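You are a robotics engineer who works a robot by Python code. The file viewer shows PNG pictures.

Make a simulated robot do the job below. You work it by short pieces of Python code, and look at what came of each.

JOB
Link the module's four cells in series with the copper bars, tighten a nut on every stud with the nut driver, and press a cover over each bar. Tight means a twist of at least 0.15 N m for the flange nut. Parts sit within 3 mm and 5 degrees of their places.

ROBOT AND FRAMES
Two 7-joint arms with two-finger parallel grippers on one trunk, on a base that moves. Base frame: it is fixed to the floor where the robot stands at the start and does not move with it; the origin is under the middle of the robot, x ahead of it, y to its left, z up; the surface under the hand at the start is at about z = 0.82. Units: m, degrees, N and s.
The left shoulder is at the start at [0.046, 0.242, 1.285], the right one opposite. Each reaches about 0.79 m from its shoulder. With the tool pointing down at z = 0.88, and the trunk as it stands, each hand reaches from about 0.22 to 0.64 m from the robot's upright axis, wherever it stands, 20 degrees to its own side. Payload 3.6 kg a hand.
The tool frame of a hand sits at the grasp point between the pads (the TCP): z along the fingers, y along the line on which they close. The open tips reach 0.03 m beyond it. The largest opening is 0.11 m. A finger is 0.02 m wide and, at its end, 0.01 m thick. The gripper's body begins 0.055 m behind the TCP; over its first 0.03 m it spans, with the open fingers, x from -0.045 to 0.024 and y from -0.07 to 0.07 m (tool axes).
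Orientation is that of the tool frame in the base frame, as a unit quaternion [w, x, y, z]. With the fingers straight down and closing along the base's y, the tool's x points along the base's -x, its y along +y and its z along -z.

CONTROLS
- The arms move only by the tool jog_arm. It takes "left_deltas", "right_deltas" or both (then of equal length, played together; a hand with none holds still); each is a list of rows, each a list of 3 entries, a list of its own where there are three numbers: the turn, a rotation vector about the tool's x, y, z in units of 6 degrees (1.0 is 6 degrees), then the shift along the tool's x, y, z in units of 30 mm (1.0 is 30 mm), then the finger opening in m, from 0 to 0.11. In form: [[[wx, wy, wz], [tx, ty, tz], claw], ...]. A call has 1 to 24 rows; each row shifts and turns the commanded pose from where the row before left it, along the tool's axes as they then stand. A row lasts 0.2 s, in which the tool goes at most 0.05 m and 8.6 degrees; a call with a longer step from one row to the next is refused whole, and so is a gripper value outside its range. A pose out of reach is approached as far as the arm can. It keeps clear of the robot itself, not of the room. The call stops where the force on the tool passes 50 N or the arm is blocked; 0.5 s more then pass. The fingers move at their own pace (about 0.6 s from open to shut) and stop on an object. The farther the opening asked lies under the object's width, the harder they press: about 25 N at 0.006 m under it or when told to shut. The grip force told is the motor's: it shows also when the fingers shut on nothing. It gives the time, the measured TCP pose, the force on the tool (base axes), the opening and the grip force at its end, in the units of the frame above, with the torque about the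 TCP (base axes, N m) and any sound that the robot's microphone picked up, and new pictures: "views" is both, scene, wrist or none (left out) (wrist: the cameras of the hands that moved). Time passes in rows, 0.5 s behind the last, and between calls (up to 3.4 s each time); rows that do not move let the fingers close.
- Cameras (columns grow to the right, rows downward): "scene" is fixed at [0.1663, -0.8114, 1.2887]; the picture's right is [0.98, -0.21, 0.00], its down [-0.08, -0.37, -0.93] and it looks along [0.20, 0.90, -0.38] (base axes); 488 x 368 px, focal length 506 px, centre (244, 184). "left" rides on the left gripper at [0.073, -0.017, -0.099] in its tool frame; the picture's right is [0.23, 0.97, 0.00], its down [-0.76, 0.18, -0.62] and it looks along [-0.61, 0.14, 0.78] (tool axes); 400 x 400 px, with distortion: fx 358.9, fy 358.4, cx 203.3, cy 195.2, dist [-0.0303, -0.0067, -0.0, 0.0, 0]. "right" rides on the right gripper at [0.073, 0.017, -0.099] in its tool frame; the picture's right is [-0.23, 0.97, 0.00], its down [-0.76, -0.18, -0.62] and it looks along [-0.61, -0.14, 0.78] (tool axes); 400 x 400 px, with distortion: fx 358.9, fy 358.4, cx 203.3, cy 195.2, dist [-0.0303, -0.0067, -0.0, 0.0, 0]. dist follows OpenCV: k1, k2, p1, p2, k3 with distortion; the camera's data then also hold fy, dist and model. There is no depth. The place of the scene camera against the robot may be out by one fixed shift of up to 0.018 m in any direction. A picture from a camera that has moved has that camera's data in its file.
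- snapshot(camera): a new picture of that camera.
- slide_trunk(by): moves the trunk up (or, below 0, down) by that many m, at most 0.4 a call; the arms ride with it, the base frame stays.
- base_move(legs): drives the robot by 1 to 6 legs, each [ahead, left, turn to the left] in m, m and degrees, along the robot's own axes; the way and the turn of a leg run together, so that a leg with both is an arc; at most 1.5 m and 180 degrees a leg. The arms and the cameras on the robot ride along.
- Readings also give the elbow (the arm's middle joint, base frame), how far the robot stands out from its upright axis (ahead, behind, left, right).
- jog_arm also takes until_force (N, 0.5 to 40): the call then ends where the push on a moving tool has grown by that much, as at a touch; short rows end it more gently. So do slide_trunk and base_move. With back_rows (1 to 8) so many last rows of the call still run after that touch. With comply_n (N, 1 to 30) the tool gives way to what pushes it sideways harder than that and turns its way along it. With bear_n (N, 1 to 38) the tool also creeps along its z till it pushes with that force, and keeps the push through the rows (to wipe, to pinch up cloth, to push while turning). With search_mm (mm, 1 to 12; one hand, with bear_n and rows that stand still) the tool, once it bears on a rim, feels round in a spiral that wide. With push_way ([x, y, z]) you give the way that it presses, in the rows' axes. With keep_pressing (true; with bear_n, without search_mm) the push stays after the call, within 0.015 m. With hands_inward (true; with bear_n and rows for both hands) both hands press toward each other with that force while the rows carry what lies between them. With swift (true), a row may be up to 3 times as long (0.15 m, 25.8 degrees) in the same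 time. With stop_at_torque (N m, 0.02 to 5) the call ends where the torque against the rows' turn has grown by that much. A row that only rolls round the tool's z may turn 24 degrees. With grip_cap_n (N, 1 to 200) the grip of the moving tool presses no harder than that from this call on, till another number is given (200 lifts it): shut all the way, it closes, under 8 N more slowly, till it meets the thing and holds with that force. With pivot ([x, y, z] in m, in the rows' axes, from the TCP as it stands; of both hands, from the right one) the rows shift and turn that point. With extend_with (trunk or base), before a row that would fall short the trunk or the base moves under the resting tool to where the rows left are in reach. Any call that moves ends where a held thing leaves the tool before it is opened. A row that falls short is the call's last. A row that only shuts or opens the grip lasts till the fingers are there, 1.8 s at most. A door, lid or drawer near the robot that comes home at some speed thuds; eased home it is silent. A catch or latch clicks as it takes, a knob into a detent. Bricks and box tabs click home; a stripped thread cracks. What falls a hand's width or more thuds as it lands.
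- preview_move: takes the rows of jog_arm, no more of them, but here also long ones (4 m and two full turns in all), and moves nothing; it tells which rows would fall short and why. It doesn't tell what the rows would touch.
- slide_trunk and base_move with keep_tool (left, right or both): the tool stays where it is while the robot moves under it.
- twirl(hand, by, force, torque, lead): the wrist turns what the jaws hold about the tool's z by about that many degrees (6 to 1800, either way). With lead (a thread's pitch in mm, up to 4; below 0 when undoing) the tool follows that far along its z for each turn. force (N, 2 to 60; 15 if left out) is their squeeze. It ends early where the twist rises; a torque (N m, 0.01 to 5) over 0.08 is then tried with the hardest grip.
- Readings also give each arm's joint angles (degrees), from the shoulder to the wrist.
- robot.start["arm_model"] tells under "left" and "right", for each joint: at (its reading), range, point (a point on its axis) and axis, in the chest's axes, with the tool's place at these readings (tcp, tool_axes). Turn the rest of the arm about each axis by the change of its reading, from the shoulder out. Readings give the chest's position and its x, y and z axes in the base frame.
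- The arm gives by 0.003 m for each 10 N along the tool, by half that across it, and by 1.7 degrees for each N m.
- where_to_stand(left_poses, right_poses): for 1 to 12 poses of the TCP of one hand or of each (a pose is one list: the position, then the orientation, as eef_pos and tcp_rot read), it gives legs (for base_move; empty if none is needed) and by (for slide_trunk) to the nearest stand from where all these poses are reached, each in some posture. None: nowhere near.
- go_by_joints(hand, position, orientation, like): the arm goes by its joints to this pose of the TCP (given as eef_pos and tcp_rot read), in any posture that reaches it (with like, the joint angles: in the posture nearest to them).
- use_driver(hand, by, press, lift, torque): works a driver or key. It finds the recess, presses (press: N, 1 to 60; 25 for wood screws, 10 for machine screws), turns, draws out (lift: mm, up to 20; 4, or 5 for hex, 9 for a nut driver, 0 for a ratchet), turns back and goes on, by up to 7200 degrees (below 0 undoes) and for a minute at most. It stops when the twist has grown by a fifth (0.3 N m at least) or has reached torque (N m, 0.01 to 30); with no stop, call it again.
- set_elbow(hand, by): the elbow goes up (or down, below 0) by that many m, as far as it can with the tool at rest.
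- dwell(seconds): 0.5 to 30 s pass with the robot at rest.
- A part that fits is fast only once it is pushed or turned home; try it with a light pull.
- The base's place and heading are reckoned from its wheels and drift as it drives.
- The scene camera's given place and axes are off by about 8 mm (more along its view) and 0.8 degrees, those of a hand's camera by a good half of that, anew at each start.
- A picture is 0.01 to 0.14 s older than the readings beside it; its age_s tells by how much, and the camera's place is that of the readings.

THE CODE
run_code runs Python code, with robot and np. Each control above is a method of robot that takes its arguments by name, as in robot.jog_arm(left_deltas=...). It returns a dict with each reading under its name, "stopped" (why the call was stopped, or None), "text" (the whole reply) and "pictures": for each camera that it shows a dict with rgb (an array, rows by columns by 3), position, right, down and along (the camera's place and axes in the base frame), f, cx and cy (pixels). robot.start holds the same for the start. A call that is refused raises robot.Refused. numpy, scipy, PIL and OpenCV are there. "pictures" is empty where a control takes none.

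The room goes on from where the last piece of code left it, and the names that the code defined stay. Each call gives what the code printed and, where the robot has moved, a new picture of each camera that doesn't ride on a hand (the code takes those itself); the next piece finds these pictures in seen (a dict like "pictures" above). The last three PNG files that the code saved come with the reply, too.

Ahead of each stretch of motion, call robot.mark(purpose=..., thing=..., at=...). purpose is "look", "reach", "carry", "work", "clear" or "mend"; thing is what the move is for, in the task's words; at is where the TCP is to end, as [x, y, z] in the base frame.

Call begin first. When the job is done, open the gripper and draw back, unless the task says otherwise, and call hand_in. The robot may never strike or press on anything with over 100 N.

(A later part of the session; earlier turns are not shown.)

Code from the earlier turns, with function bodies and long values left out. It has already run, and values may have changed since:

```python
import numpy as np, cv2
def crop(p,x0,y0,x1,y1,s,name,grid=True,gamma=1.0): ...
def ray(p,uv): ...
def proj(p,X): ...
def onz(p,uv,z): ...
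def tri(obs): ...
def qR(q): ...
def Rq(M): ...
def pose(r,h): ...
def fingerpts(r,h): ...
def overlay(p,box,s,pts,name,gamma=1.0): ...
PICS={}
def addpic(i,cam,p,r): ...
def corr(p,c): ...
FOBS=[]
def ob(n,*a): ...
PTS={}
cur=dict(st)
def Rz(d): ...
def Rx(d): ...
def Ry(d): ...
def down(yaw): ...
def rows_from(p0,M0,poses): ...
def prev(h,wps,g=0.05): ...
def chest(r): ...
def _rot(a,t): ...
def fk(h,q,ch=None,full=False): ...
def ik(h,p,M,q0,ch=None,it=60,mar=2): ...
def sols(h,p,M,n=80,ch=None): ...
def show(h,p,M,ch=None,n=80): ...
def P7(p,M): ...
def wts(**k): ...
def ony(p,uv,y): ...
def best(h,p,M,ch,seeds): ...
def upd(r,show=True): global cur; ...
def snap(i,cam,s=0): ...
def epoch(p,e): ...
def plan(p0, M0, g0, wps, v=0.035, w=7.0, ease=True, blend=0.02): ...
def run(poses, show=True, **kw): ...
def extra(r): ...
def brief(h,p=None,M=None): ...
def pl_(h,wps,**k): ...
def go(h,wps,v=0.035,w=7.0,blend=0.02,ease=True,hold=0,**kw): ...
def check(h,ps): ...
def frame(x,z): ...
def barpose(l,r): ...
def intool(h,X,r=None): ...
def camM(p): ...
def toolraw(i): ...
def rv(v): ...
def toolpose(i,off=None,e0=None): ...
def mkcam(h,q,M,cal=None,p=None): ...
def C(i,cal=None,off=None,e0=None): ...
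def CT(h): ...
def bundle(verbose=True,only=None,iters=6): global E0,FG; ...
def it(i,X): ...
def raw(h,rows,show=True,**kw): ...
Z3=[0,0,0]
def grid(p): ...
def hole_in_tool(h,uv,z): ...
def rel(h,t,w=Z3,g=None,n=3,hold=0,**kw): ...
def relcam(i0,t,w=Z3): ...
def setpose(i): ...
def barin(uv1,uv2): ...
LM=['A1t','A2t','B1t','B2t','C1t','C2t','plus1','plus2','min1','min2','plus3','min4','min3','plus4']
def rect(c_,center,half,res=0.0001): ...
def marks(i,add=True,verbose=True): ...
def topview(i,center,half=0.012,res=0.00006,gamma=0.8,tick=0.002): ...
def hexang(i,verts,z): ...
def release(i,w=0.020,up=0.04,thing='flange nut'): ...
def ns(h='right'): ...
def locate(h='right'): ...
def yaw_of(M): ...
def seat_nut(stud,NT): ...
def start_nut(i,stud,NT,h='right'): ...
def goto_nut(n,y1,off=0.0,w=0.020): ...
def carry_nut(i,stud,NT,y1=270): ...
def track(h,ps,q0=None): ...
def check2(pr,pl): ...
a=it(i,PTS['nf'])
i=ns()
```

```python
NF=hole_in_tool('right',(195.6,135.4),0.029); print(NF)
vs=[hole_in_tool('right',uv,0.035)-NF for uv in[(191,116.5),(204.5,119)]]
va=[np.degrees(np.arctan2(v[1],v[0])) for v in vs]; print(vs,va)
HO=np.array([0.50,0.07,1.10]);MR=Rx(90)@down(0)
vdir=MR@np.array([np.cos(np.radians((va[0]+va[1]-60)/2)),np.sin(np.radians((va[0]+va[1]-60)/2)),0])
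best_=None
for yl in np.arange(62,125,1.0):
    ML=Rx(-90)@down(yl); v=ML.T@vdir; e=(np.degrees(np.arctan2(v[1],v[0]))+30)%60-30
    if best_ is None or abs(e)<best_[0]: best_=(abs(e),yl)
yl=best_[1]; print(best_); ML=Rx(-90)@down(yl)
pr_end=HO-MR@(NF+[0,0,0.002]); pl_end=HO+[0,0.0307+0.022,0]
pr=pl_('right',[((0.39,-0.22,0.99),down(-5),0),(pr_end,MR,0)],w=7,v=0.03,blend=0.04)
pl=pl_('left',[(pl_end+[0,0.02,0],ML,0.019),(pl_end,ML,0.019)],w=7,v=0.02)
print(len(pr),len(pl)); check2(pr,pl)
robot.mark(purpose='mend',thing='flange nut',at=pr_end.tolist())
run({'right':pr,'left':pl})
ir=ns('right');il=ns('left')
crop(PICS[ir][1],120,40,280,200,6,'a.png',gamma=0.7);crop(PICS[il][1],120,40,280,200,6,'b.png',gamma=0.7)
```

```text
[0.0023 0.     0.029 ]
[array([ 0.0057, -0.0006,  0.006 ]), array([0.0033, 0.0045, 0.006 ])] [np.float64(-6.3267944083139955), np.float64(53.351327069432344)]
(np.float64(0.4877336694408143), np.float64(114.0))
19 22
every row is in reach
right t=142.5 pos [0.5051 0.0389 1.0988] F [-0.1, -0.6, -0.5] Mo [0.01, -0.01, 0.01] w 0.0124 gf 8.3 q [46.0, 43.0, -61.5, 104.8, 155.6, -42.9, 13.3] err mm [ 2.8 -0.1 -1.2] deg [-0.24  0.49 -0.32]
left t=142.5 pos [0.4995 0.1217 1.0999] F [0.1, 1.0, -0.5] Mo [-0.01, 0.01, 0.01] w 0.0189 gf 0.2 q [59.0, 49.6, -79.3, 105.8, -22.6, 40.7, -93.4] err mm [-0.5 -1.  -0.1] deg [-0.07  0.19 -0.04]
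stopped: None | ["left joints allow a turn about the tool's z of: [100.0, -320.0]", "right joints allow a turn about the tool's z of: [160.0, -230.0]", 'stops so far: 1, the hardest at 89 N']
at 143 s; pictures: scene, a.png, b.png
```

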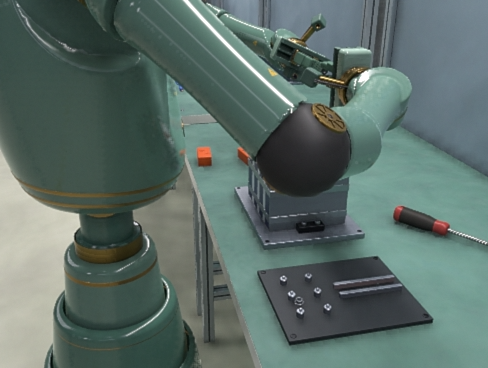

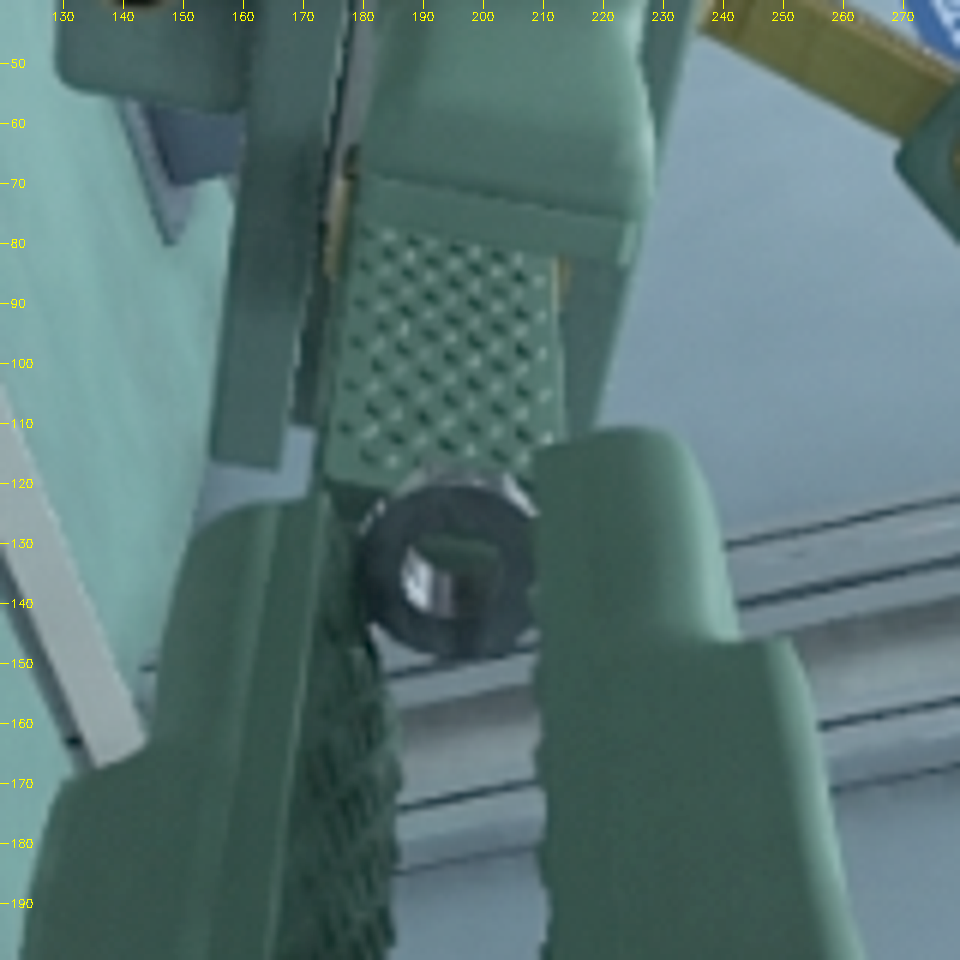

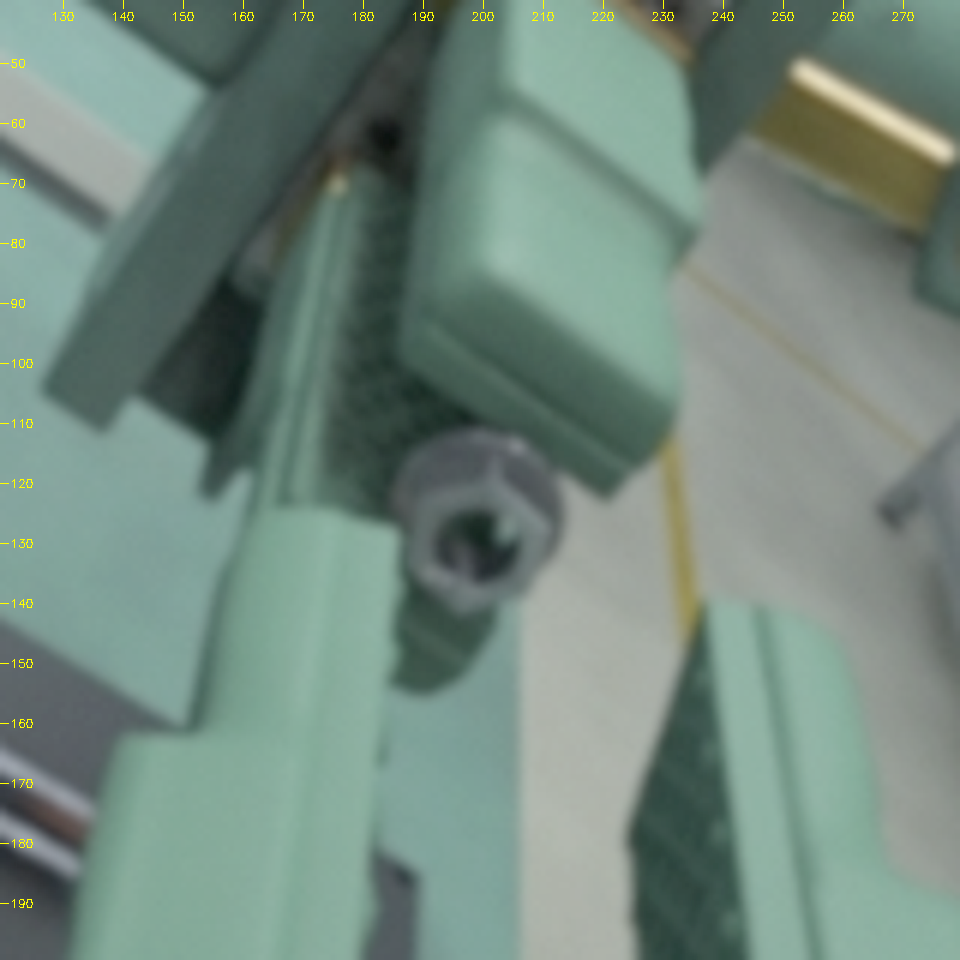

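```python
for k,uv in {(1,-1,0):(186.7,127.3),(1,1,0):(237,139.3),(-1,1,0):(224.3,178)}.items(): FOBS.append((il,'left',k,uv,1.0))
bundle(only=['zz'],iters=2)
def nut_in_left(il,ir,uv):
    qr,Mr=toolpose(ir); top=qr+Mr@(NF+[0,0,0.006]); a=it(il,top)
    return a,hole_in_tool('left',uv,a[2])
a,b=nut_in_left(il,ir,(199.2,130.3)); print(a,b)
V=np.array([hole_in_tool('left',uv,a[2]) for uv in[(202,119.3),(211.3,126.3),(208.5,137.3),(196.5,142),(187.5,135.5),(190.3,124)]]); m=V.mean(0)
an=np.arctan2(V[:,1]-m[1],V[:,0]-m[0]); print(m,np.degrees(np.angle(np.exp(6j*an).mean()))/6,np.linalg.norm(V-m,axis=1))
ql,Ml=toolpose(il);qr,Mr=toolpose(ir); print('axis',Ml.T@Mr[:,2])
pts=[ql+Ml@np.array([sx*0.0097,sy*0.0105,0.03]) for sx in(-1,1) for sy in(-1,1)]
overlay(C(ir),(150,50,250,160),9,pts,'a.png',0.7)
pts=[qr+Mr@np.array([sx*0.0097,sy*0.0072,0.03]) for sx in(-1,1) for sy in(-1,1)]+[qr+Mr@(NF+[0,0,0.006])]
overlay(C(il),(150,70,250,180),9,pts,'b.png',0.7)
```

```text
scene [-16.2397   8.8714   2.8974] [-1.4811  0.6989 -0.1137] sd [1.3 1.2 1.2]
left [-0.3712 -5.3088  0.0486] [-0.2134 -0.2817 -0.5732] sd [0.4 0.4 0.6]
right [1.4586 0.5491 0.0339] [-0.2897  0.4179 -0.0449] sd [0.2 0.3 0.4]
FG [0.0097 0.0299 0.0009] E0 [ 0.0019 -0.0008  0.0003] cost 91.5 finger res 1.2
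big: []
off {'R27': [0.2, -0.1, 0.0], 'R33': [-0.2, -0.9, -0.2], 'R19': [0.4, -0.2, -0.3], 'R43': [-0.4, 0.3, 0.1]}
[-0.0001 -0.0037  0.0476] [ 0.0005 -0.0033  0.0476]
[ 0.0003 -0.0032  0.0476] -3.8809107322971363 [0.0058 0.0058 0.0053 0.0059 0.0059 0.0052]
axis [-0.0009 -0.0053 -1.    ]
at 143 s; pictures: a.png, b.png
```

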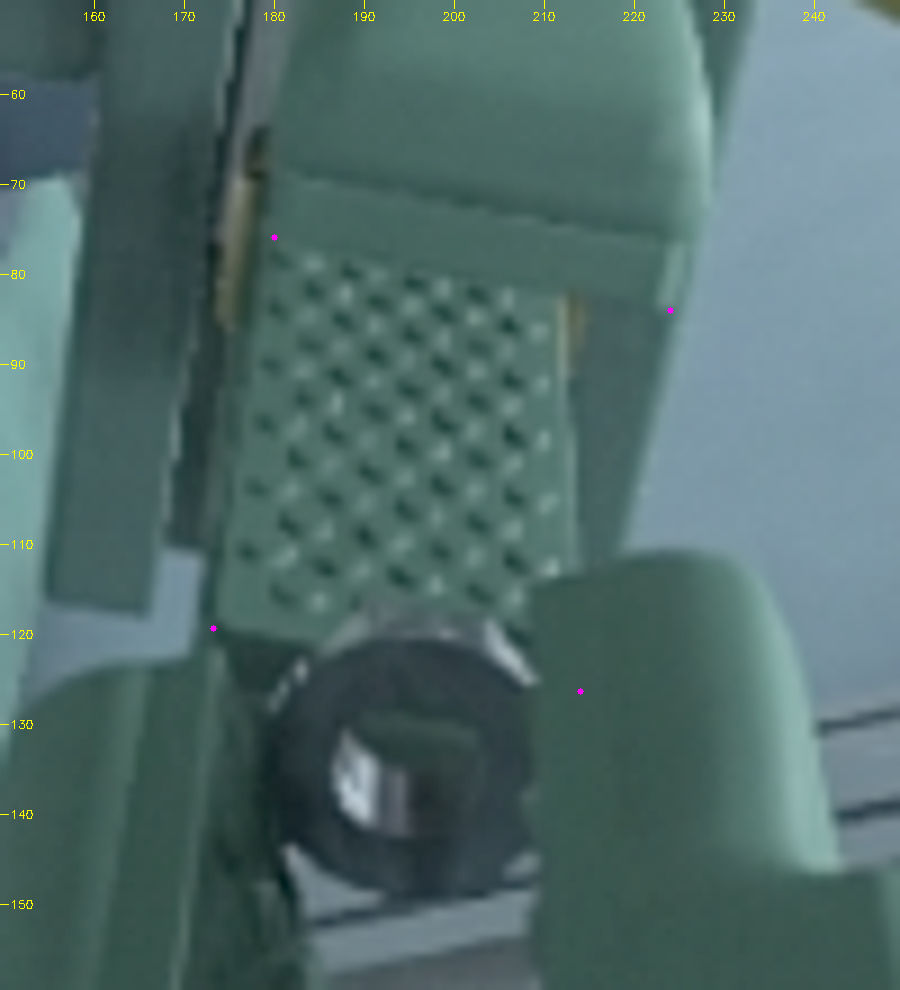

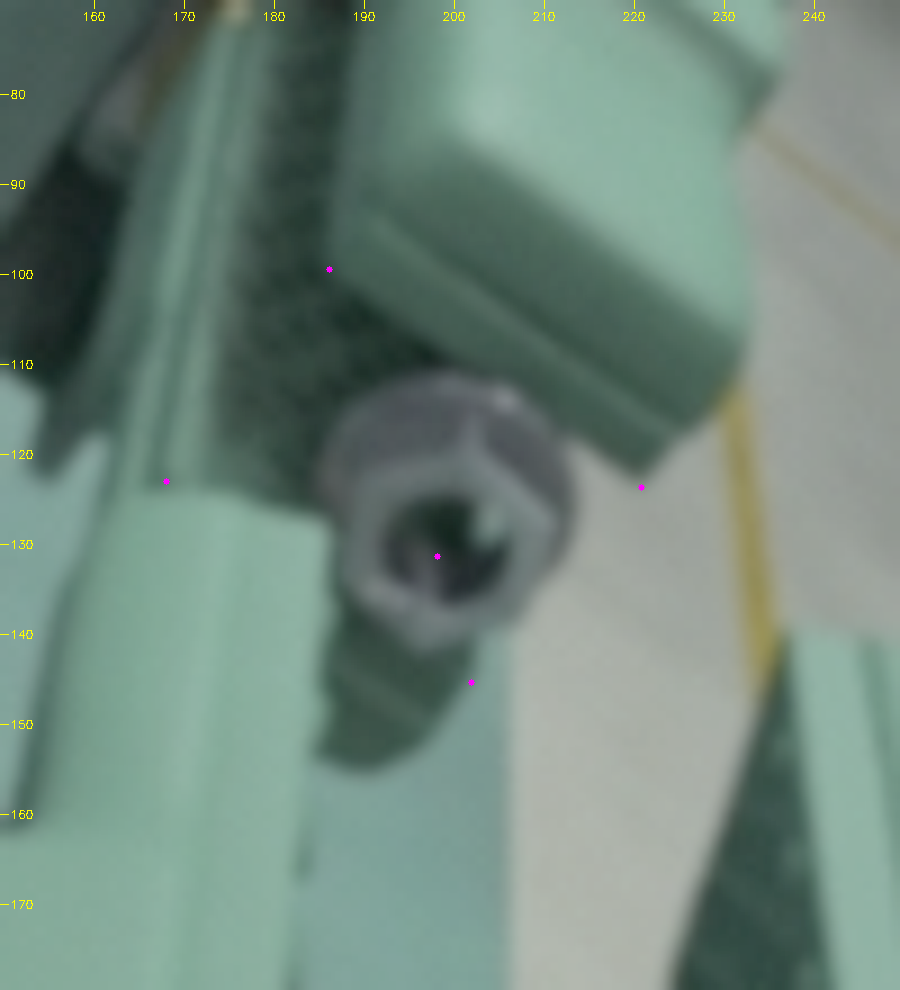

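```python
robot.mark(purpose='mend',thing='flange nut',at=(HO+[0,0.031,0]).tolist())
rel('left',[0.0003,-0.0033,0.0175],[0,0,-3.5],n=5,until_force=3)
ir=ns('right');il=ns('left')
def ho_show(ir,il):
    ql,Ml=toolpose(il);qr,Mr=toolpose(ir); wl=PICS[il][2]['left_grip_width']/2+0.001;wr=PICS[ir][2]['right_grip_width']/2+0.001
    overlay(C(ir),(150,70,250,180),9,[ql+Ml@np.array([sx*0.0097,sy*wl,0.03]) for sx in(-1,1) for sy in(-1,1)],'a.png',0.7)
    overlay(C(il),(160,90,260,200),9,[qr+Mr@np.array([sx*0.0097,sy*wr,0.03]) for sx in(-1,1) for sy in(-1,1)]+[qr+Mr@(NF+[0,0,0.006])],'b.png',0.7)
    print(it(il,qr+Mr@(NF+[0,0,0.006])))
ho_show(ir,il)
```

```text
left t=144.0 pos [0.5036 0.1042 1.0985] F [0.2, -0.5, 0.0] Mo [-0.02, -0.03, 0.0] w 0.0189 gf 0.0 q [60.3, 46.8, -80.7, 104.7, -22.1, 38.5, -89.0]
stopped: None | ["left joints allow a turn about the tool's z of: [110.0, -320.0]", 'stops so far: 1, the hardest at 89 N']
[-0.0003  0.0003  0.0303]
at 144 s; pictures: scene, a.png, b.png
```

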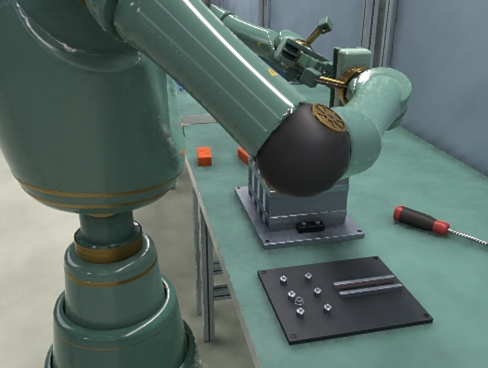

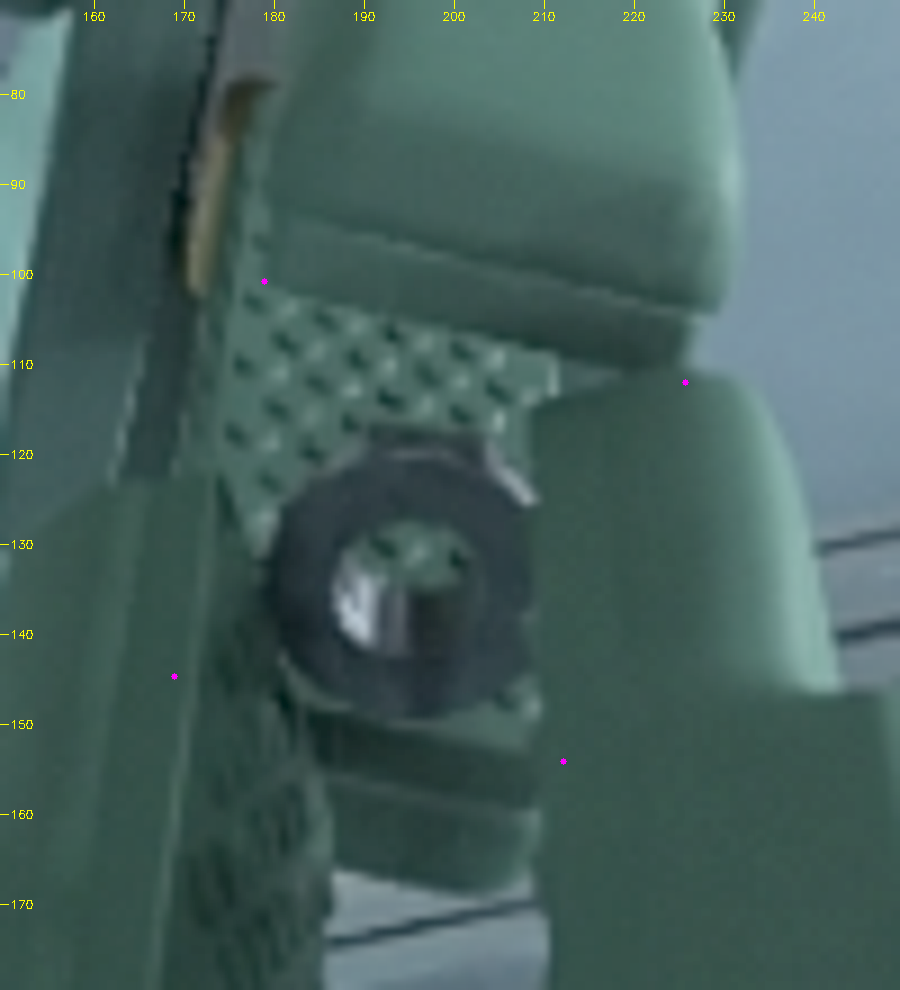

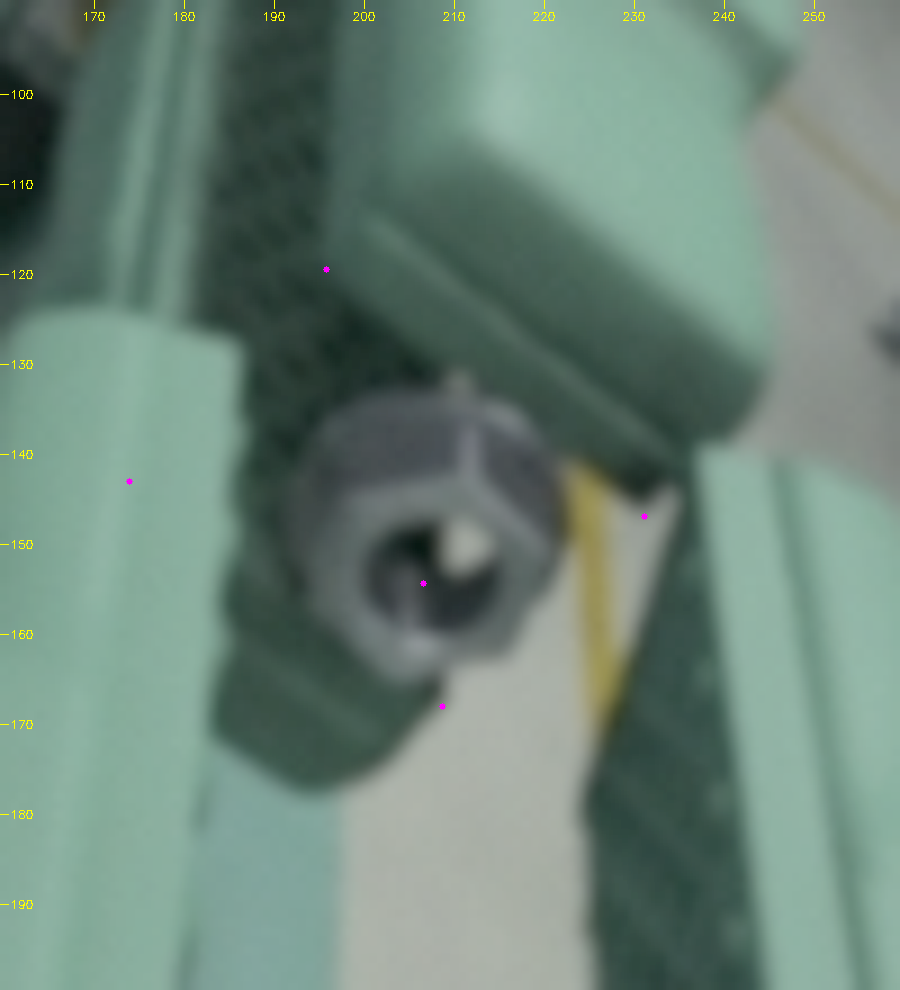

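```python
print(hole_in_tool('left',(207.7,153.3),0.0303))
raw('left',[(Z3,[0,0.0003,0.0012],0.0155),(Z3,[0,0.0002,0.0012],0.0155),(Z3,[0,0,0.0009],0.0155)],until_force=2.5)
ir=ns('right');il=ns('left');ho_show(ir,il)
```

```text
[0.0002 0.0006 0.0303]
left t=145.3 pos [0.5017 0.0998 1.0982] F [-0.5, -0.4, -0.6] Mo [-0.01, 0.02, -0.02] w 0.0161 gf 0.1 q [60.3, 46.5, -80.8, 105.1, -22.1, 37.7, -88.6]
stopped: None | ["left joints allow a turn about the tool's z of: [110.0, -320.0]", 'stops so far: 1, the hardest at 89 N']
[ 0.0006 -0.001   0.026 ]
at 145 s; pictures: scene, a.png, b.png
```

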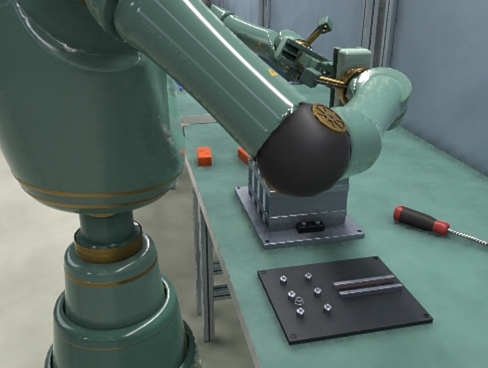

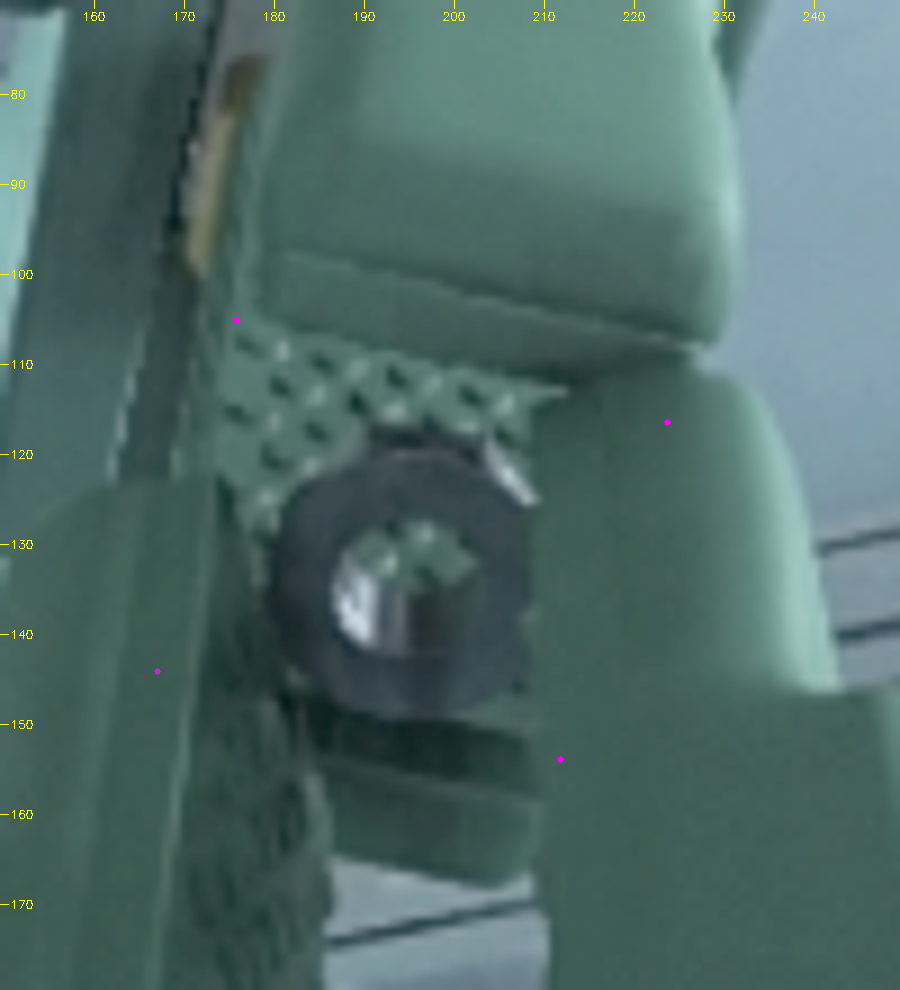

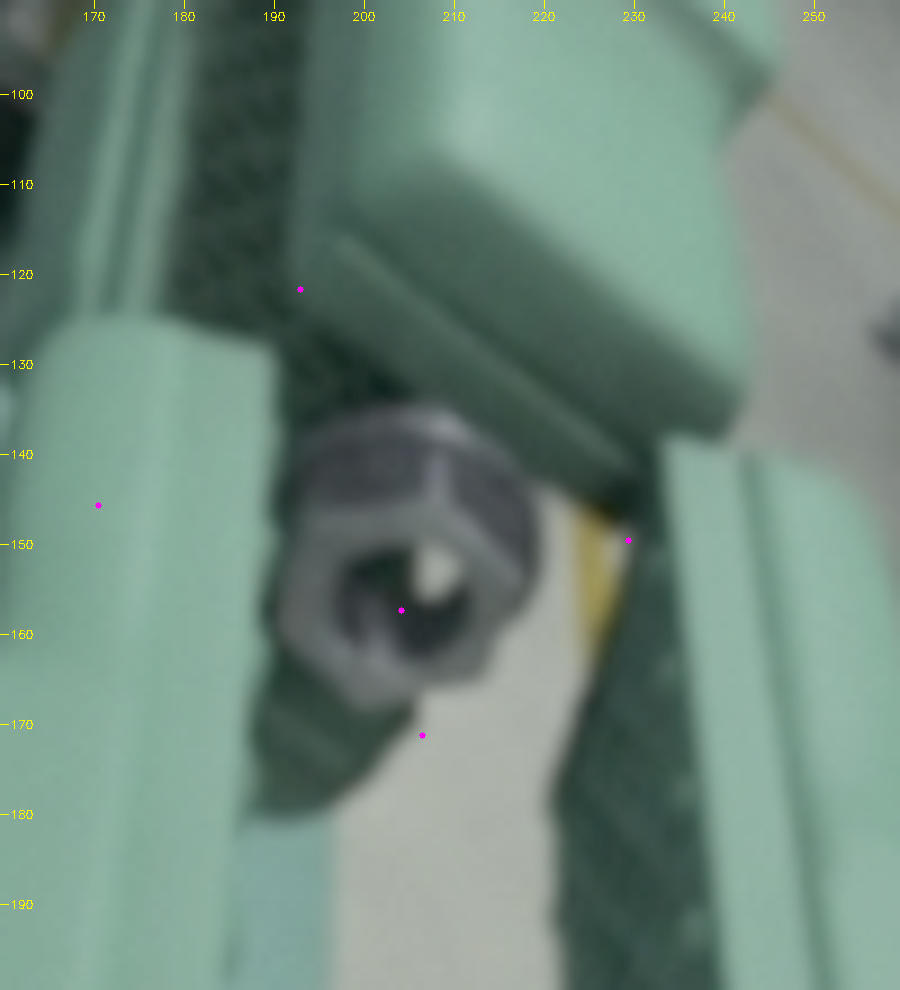

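```python
print(hole_in_tool('left',(204.5,156.3),0.0266))
raw('left',[(Z3,[0,-0.0007,0],0.0155)])
ir=ns('right');il=ns('left');ho_show(ir,il)
```

```text
[ 0.0008 -0.0008  0.0266]
left t=145.7 pos [0.5033 0.0994 1.0985] F [0.7, 0.4, 0.4] Mo [-0.01, 0.0, -0.03] w 0.0161 gf 0.1 q [60.3, 46.3, -80.8, 104.7, -22.2, 37.9, -88.7]
stopped: None | ["left joints allow a turn about the tool's z of: [110.0, -320.0]", 'stops so far: 1, the hardest at 89 N']
[ 0.0001 -0.0001  0.0261]
at 146 s; pictures: scene, a.png, b.png
```

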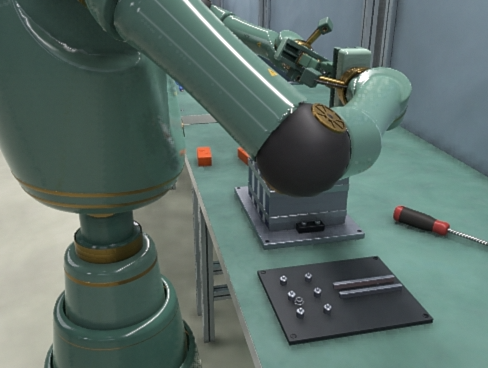

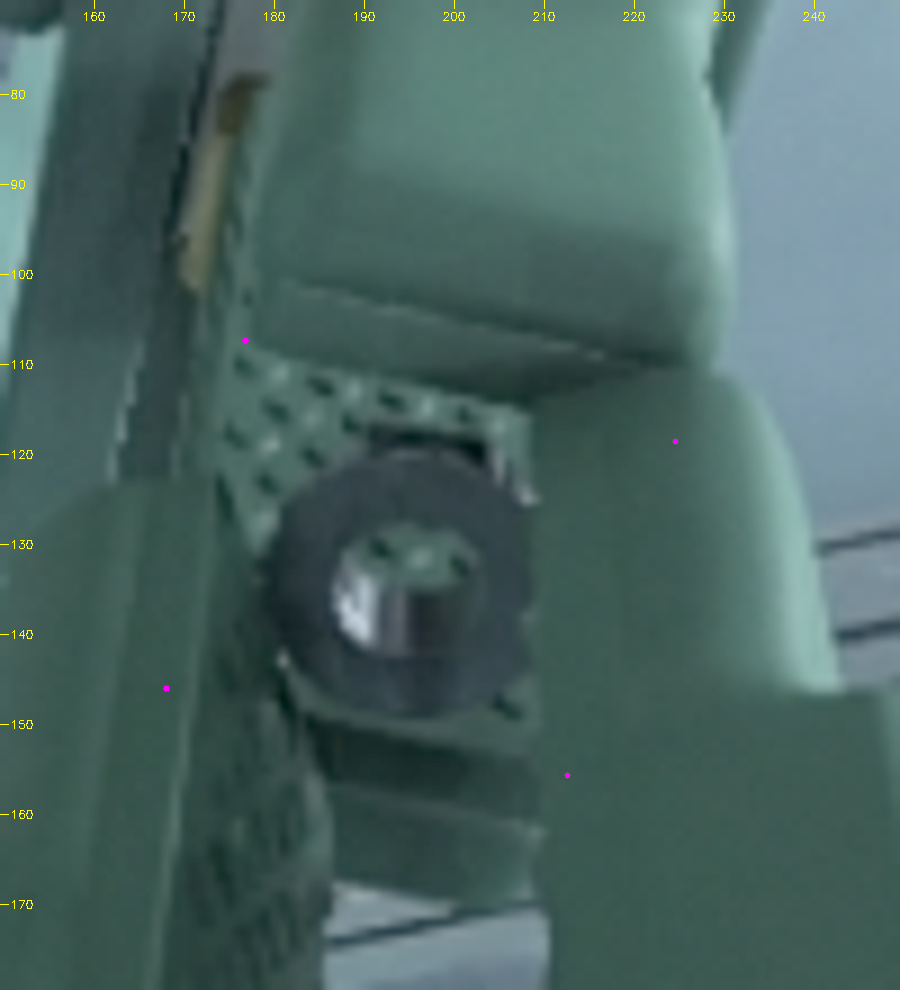

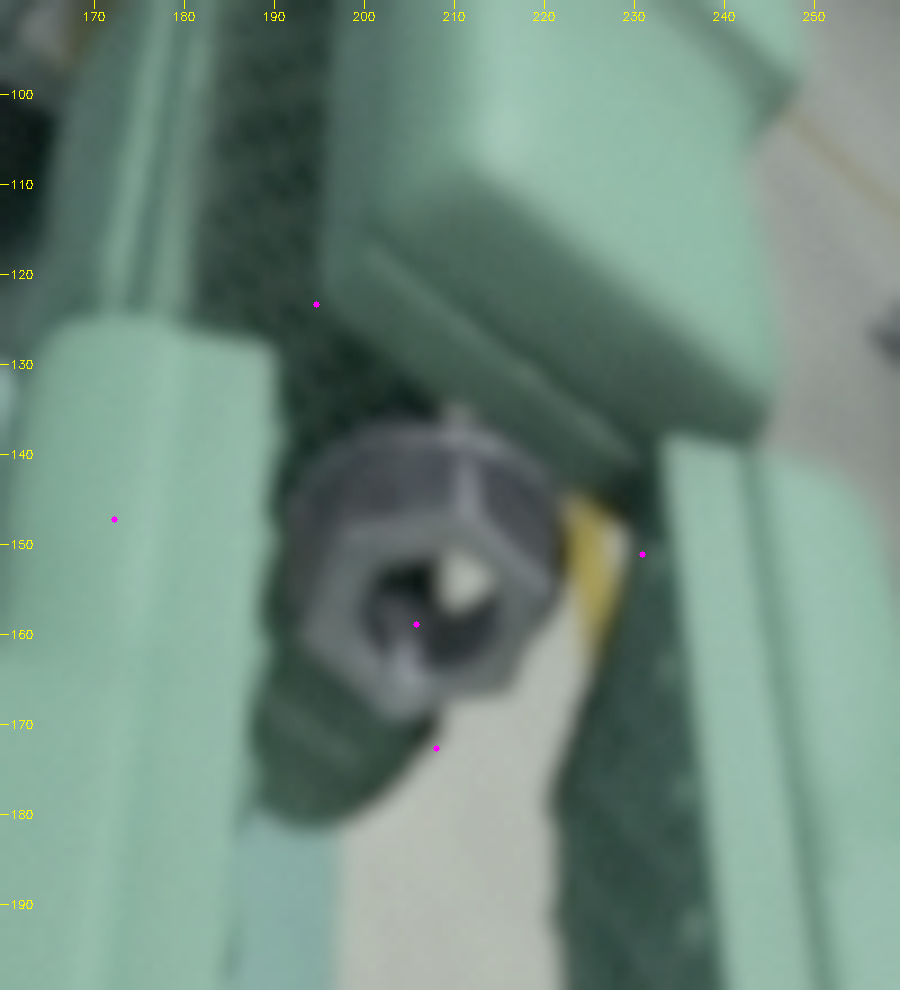

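```python
print(hole_in_tool('left',(207.2,157.3),0.0265))
raw('left',[(Z3,Z3,0.0)]*2,grip_cap_n=6); brief('right')
ir=ns('right');il=ns('left');ho_show(ir,il)
```

```text
[0.0007 0.0003 0.0265]
left t=146.9 pos [0.5033 0.099  1.0988] F [-0.4, 0.9, 1.2] Mo [-0.02, -0.02, -0.03] w 0.01 gf 9.3 q [60.3, 46.2, -80.7, 104.7, -22.2, 38.0, -88.7]
stopped: None | ["left joints allow a turn about the tool's z of: [110.0, -320.0]", 'stops so far: 1, the hardest at 89 N']
right t=146.9 pos [0.5051 0.0381 1.0992] F [1.3, -2.0, -1.5] Mo [-0.02, 0.05, 0.0] w 0.0124 gf 8.5 q [46.0, 43.1, -61.5, 104.9, 155.6, -42.9, 13.3]
[-0.0001 -0.0001  0.0264]
at 147 s; pictures: scene, a.png, b.png
```

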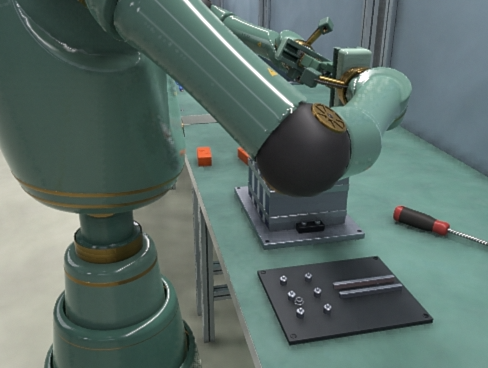

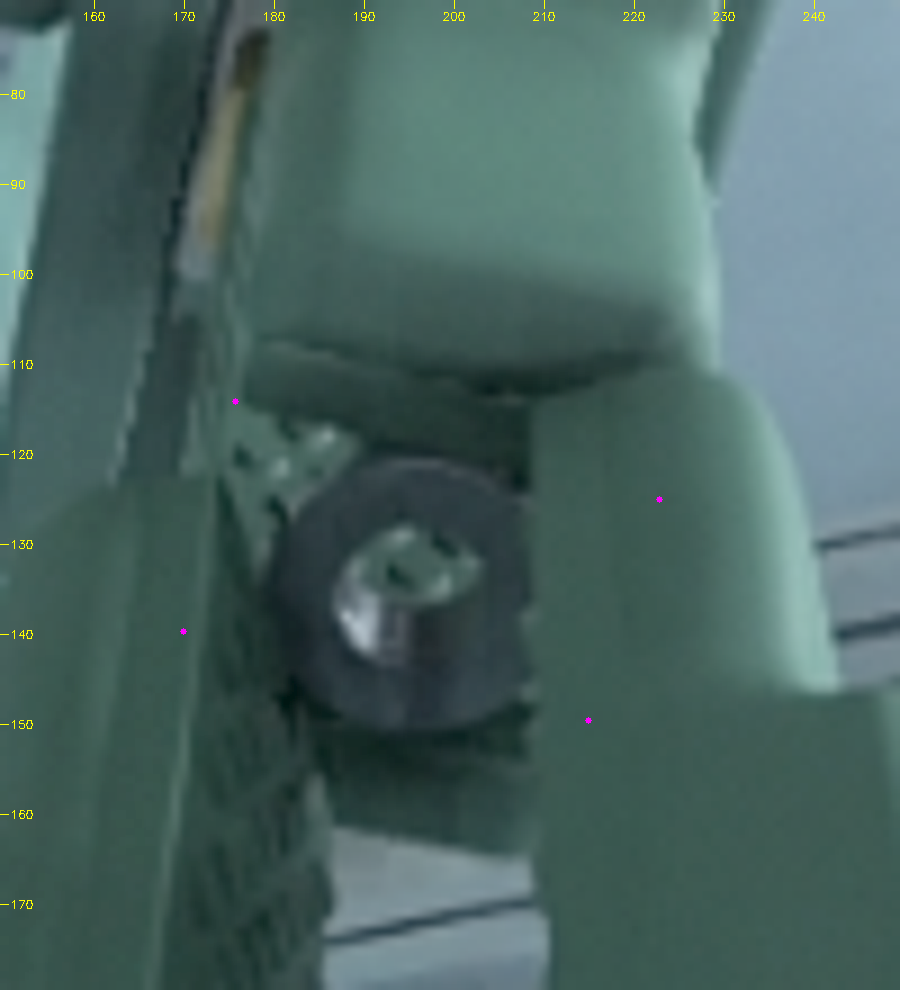

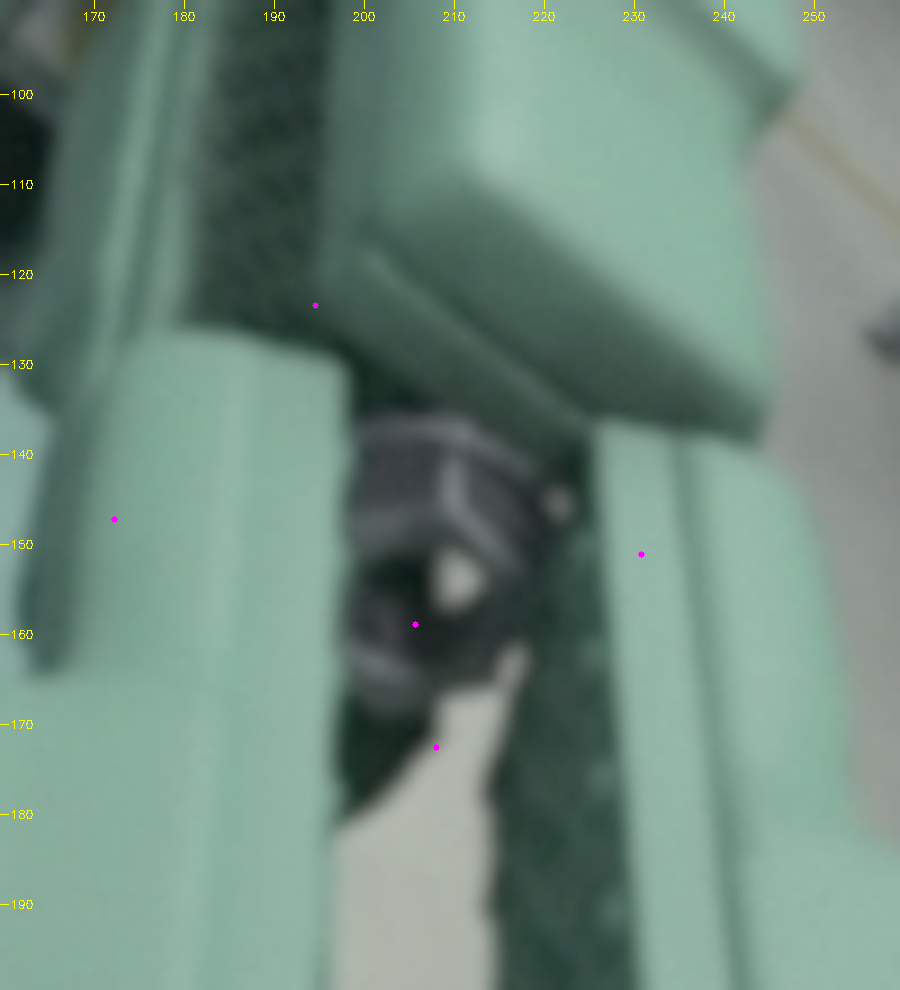

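```python
robot.mark(purpose='clear',thing='flange nut',at=[0.505,0.015,1.10])
raw('right',[(Z3,Z3,0.020),(Z3,[0,0,-0.004],0.020),(Z3,[0,0,-0.012],0.020),(Z3,[0,0,-0.008],0.020)]); brief('left')
ir=ns('right');il=ns('left')
crop(PICS[ir][1],150,50,250,160,9,'a.png',gamma=0.7);crop(PICS[il][1],170,110,250,190,11,'b.png',gamma=0.7)
```

```text
right t=148.8 pos [0.503  0.0154 1.0989] F [0.0, 0.2, -0.4] Mo [-0.02, 0.02, 0.0] w 0.0206 gf 0.0 q [41.4, 45.0, -55.1, 105.3, 154.5, -48.1, 16.4]
stopped: None | ["right joints allow a turn about the tool's z of: [160.0, -240.0]", 'stops so far: 1, the hardest at 89 N']
left t=148.8 pos [0.503  0.099  1.0988] F [0.2, 0.1, -0.4] Mo [0.02, -0.02, -0.02] w 0.0099 gf 8.9 q [60.4, 46.3, -80.8, 104.9, -22.2, 37.8, -88.5]
at 149 s; pictures: scene, a.png, b.png
```

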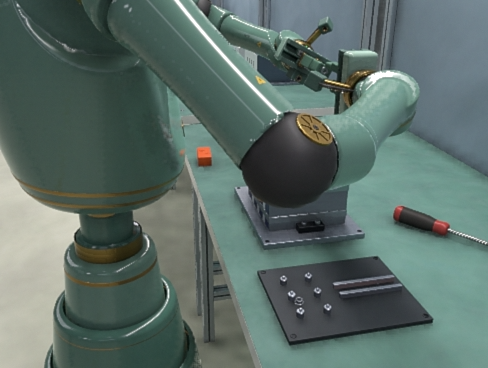

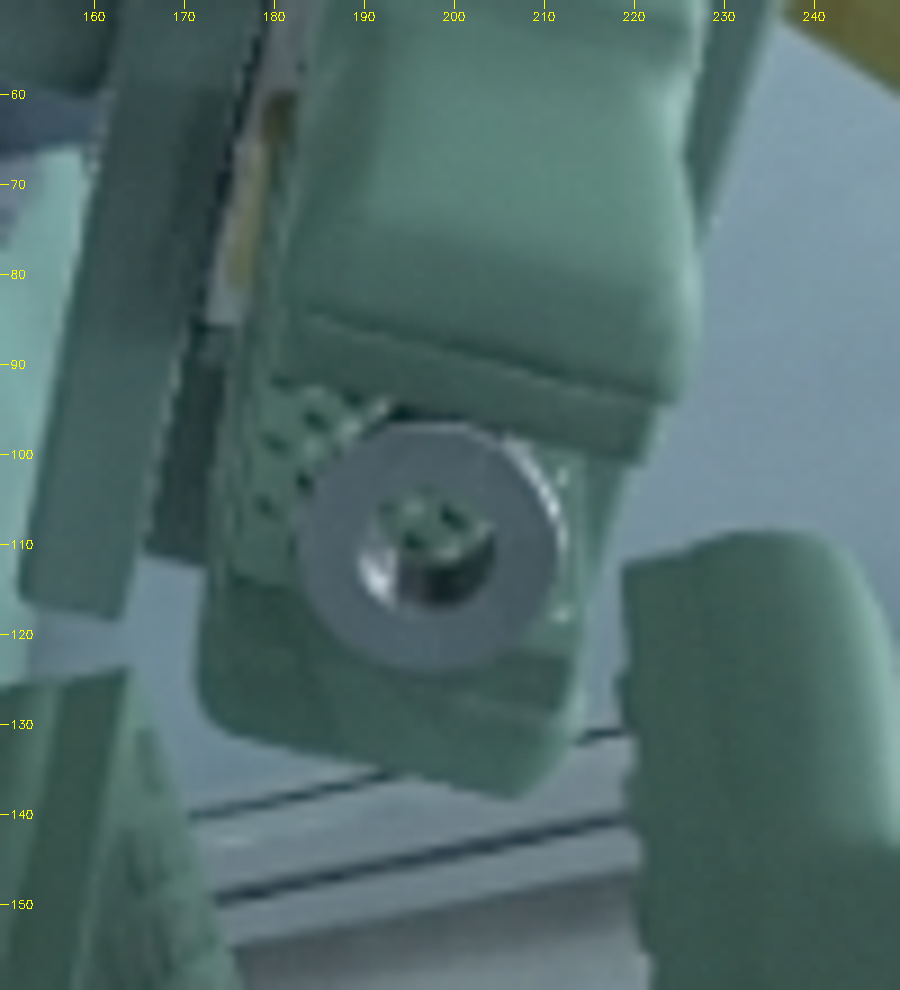

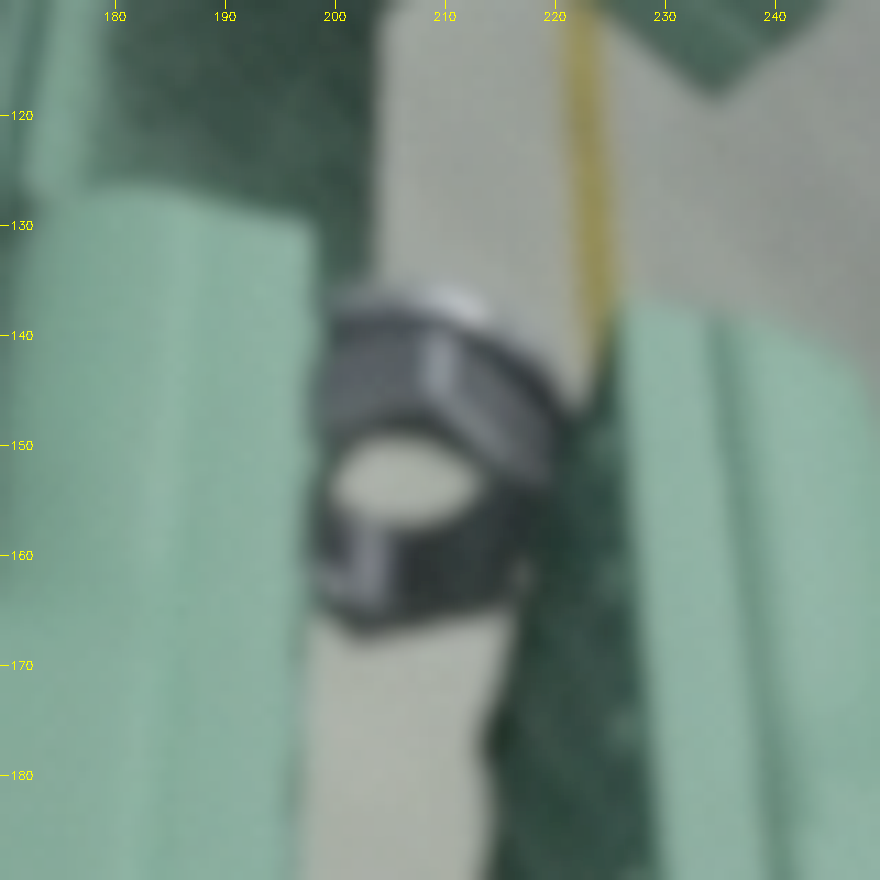

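```python
mid=hole_in_tool('left',(206.5,153.3),0.0296); print(mid); NT=np.array([mid[0],mid[1],0.0266])
ql,Ml=pose(cur,'left'); yl0=yaw_of(Rx(90)@Ml); print(yl0)
yl1=295; Mt=down(yl1); tgt=PTS['B2t']-Mt@(NT+[0,0,0.006+0.009])
f=lambda s:Rx(-90*max(0,1-s*1.25))@down(yl0+(yl1-yl0)*s)
wl=[(ql+(np.array([tgt[0],0.08,1.08])-ql)*0.5,f(0.27),0),((tgt[0],0.08,1.08),f(0.55),0),(tgt+[0,0.015,0.06],f(0.8),0),(tgt+[0,0,0.02],Mt,0),(tgt,Mt,0)]
pl=pl_('left',wl,w=10.5,v=0.03)
N=PTS['n2']; Mn=down(126); hov=N+Mn[:,0]*0.003+[0,0,0.041]
g_=lambda s:Rx(90*max(0,1-s*1.2))@down(126*s)
pr=pl_('right',[((0.46,-0.12,1.07),g_(0.35),0.02),((0.40,-0.22,1.0),g_(0.8),0.02),(hov+[0,0,0.04],Mn,0.02),(hov,Mn,0.02)],w=10,v=0.03,blend=0.03)
print(len(pl),len(pr)); check2(pr,pl)
check('left',pl[::2]+[pl[-1]]+plan(tgt,Mt,0,[(tgt,down(yl1-100),0),(tgt,down(yl1-200),0),(tgt,down(yl1-300),0)],w=30)[0:])
print(track('left',pl),track('right',pr))
```

```text
[0.0006 0.0001 0.0296]
117.65569644526205
22 20
every row is in reach
left 24 left hand would fall short: row 13, 14, 15, 16, 17, 18, 19, 20, 21, 22, 23, 24 (row 13: the arm would meet the other arm; short by 0.002 m and 13.0 degrees; the last pose is in reach with the trunk moved by -0.05 m; with extend_with the robot looks for a place from which the rows are in reach)
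(array([ 121.,  -18., -145.,   87.,  -51.,   44.,  169.]), 'maxstep', 26, 'margin', 2, 'err', 0) (array([ 34.,  70., -71., 126.,  75., -84., -43.]), 'maxstep', 9, 'margin', 9, 'err', 0)
at 149 s; pictures: scene
```

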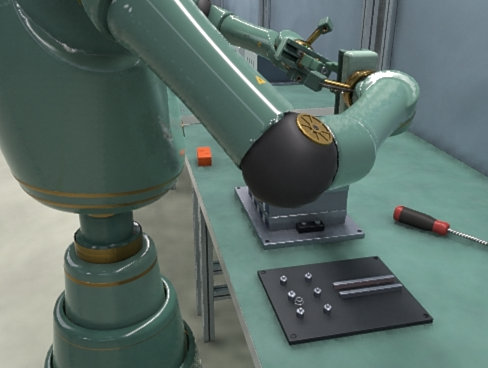

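```python
yl1=275; Mt=down(yl1); tgt=PTS['B2t']-Mt@(NT+[0,0,0.006+0.009])
wl=[(ql+(np.array([tgt[0],0.08,1.08])-ql)*0.5,f(0.27),0),((tgt[0],0.08,1.08),f(0.55),0),(tgt+[0,0.015,0.06],f(0.8),0),(tgt+[0,0,0.02],Mt,0),(tgt,Mt,0)]
pl=pl_('left',wl,w=10,v=0.03); print(len(pl),track('left',pl))
st_=[(tgt-[0,0,0.012],down(yl1-a),0) for a in(0,60,120,180,240,285)]
A_=pl[1::2]+[pl[-1]]+st_; B_=(pr+[pr[-1]]*4)[1::2]; B_=B_+[B_[-1]]*(len(A_)-len(B_))
txt=robot.preview_move(right_deltas=rows_from(*pose(cur,'right'),B_),left_deltas=rows_from(*pose(cur,'left'),A_))['text']; print(txt)
if txt.startswith('every'):
    robot.mark(purpose='carry',thing='flange nut',at=(tgt-[0,0,0.011]).tolist())
    run({'left':pl,'right':pr},swift=True)
    i,k=locate('left'); print(i,k,it(i,PTS['B2t'])-NT)
    overlay(C(i),(0,0,400,260),4,[PTS[n] for n in LM],'a.png',1.0)
    ir=ns(); overlay(C(ir),(120,0,330,200),7,[PTS[k] for k in['n2','p2','p3','p4','p5','p6']],'b.png',0.7)
```

```text
21 (array([ 121.,  -18., -145.,   87.,  -51.,   44.,  149.]), 'maxstep', 20, 'margin', 2, 'err', 0)
every row is in reach
left t=153.5 pos [0.5066 0.0307 0.992 ] F [0.1, -0.5, 0.2] Mo [0.01, -0.03, -0.03] w 0.0098 gf 9.1 q [122.3, -19.3, -146.6, 87.1, -47.5, 42.8, 147.0] err mm [ 1.6  0.4 -1.1] deg [-0.08 -0.08  0.11]
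right t=153.5 pos [ 0.3669 -0.2408  0.872 ] F [0.6, -0.6, -0.7] Mo [-0.04, 0.0, 0.0] w 0.0206 gf 0.0 q [30.0, 69.7, -66.8, 125.3, 75.4, -84.9, -43.9] err mm [-0.6  0.1 -2.3] deg [0.36 0.2  0.1 ]
stopped: None | ["left joints allow a turn about the tool's z of: [330.0, -20.0]", "right joints allow a turn about the tool's z of: [220.0, -130.0]", 'stops so far: 1, the hardest at 89 N']
L78 4 [ 0.0008 -0.0012  0.0146]
at 153 s; pictures: scene, a.png, b.png
```

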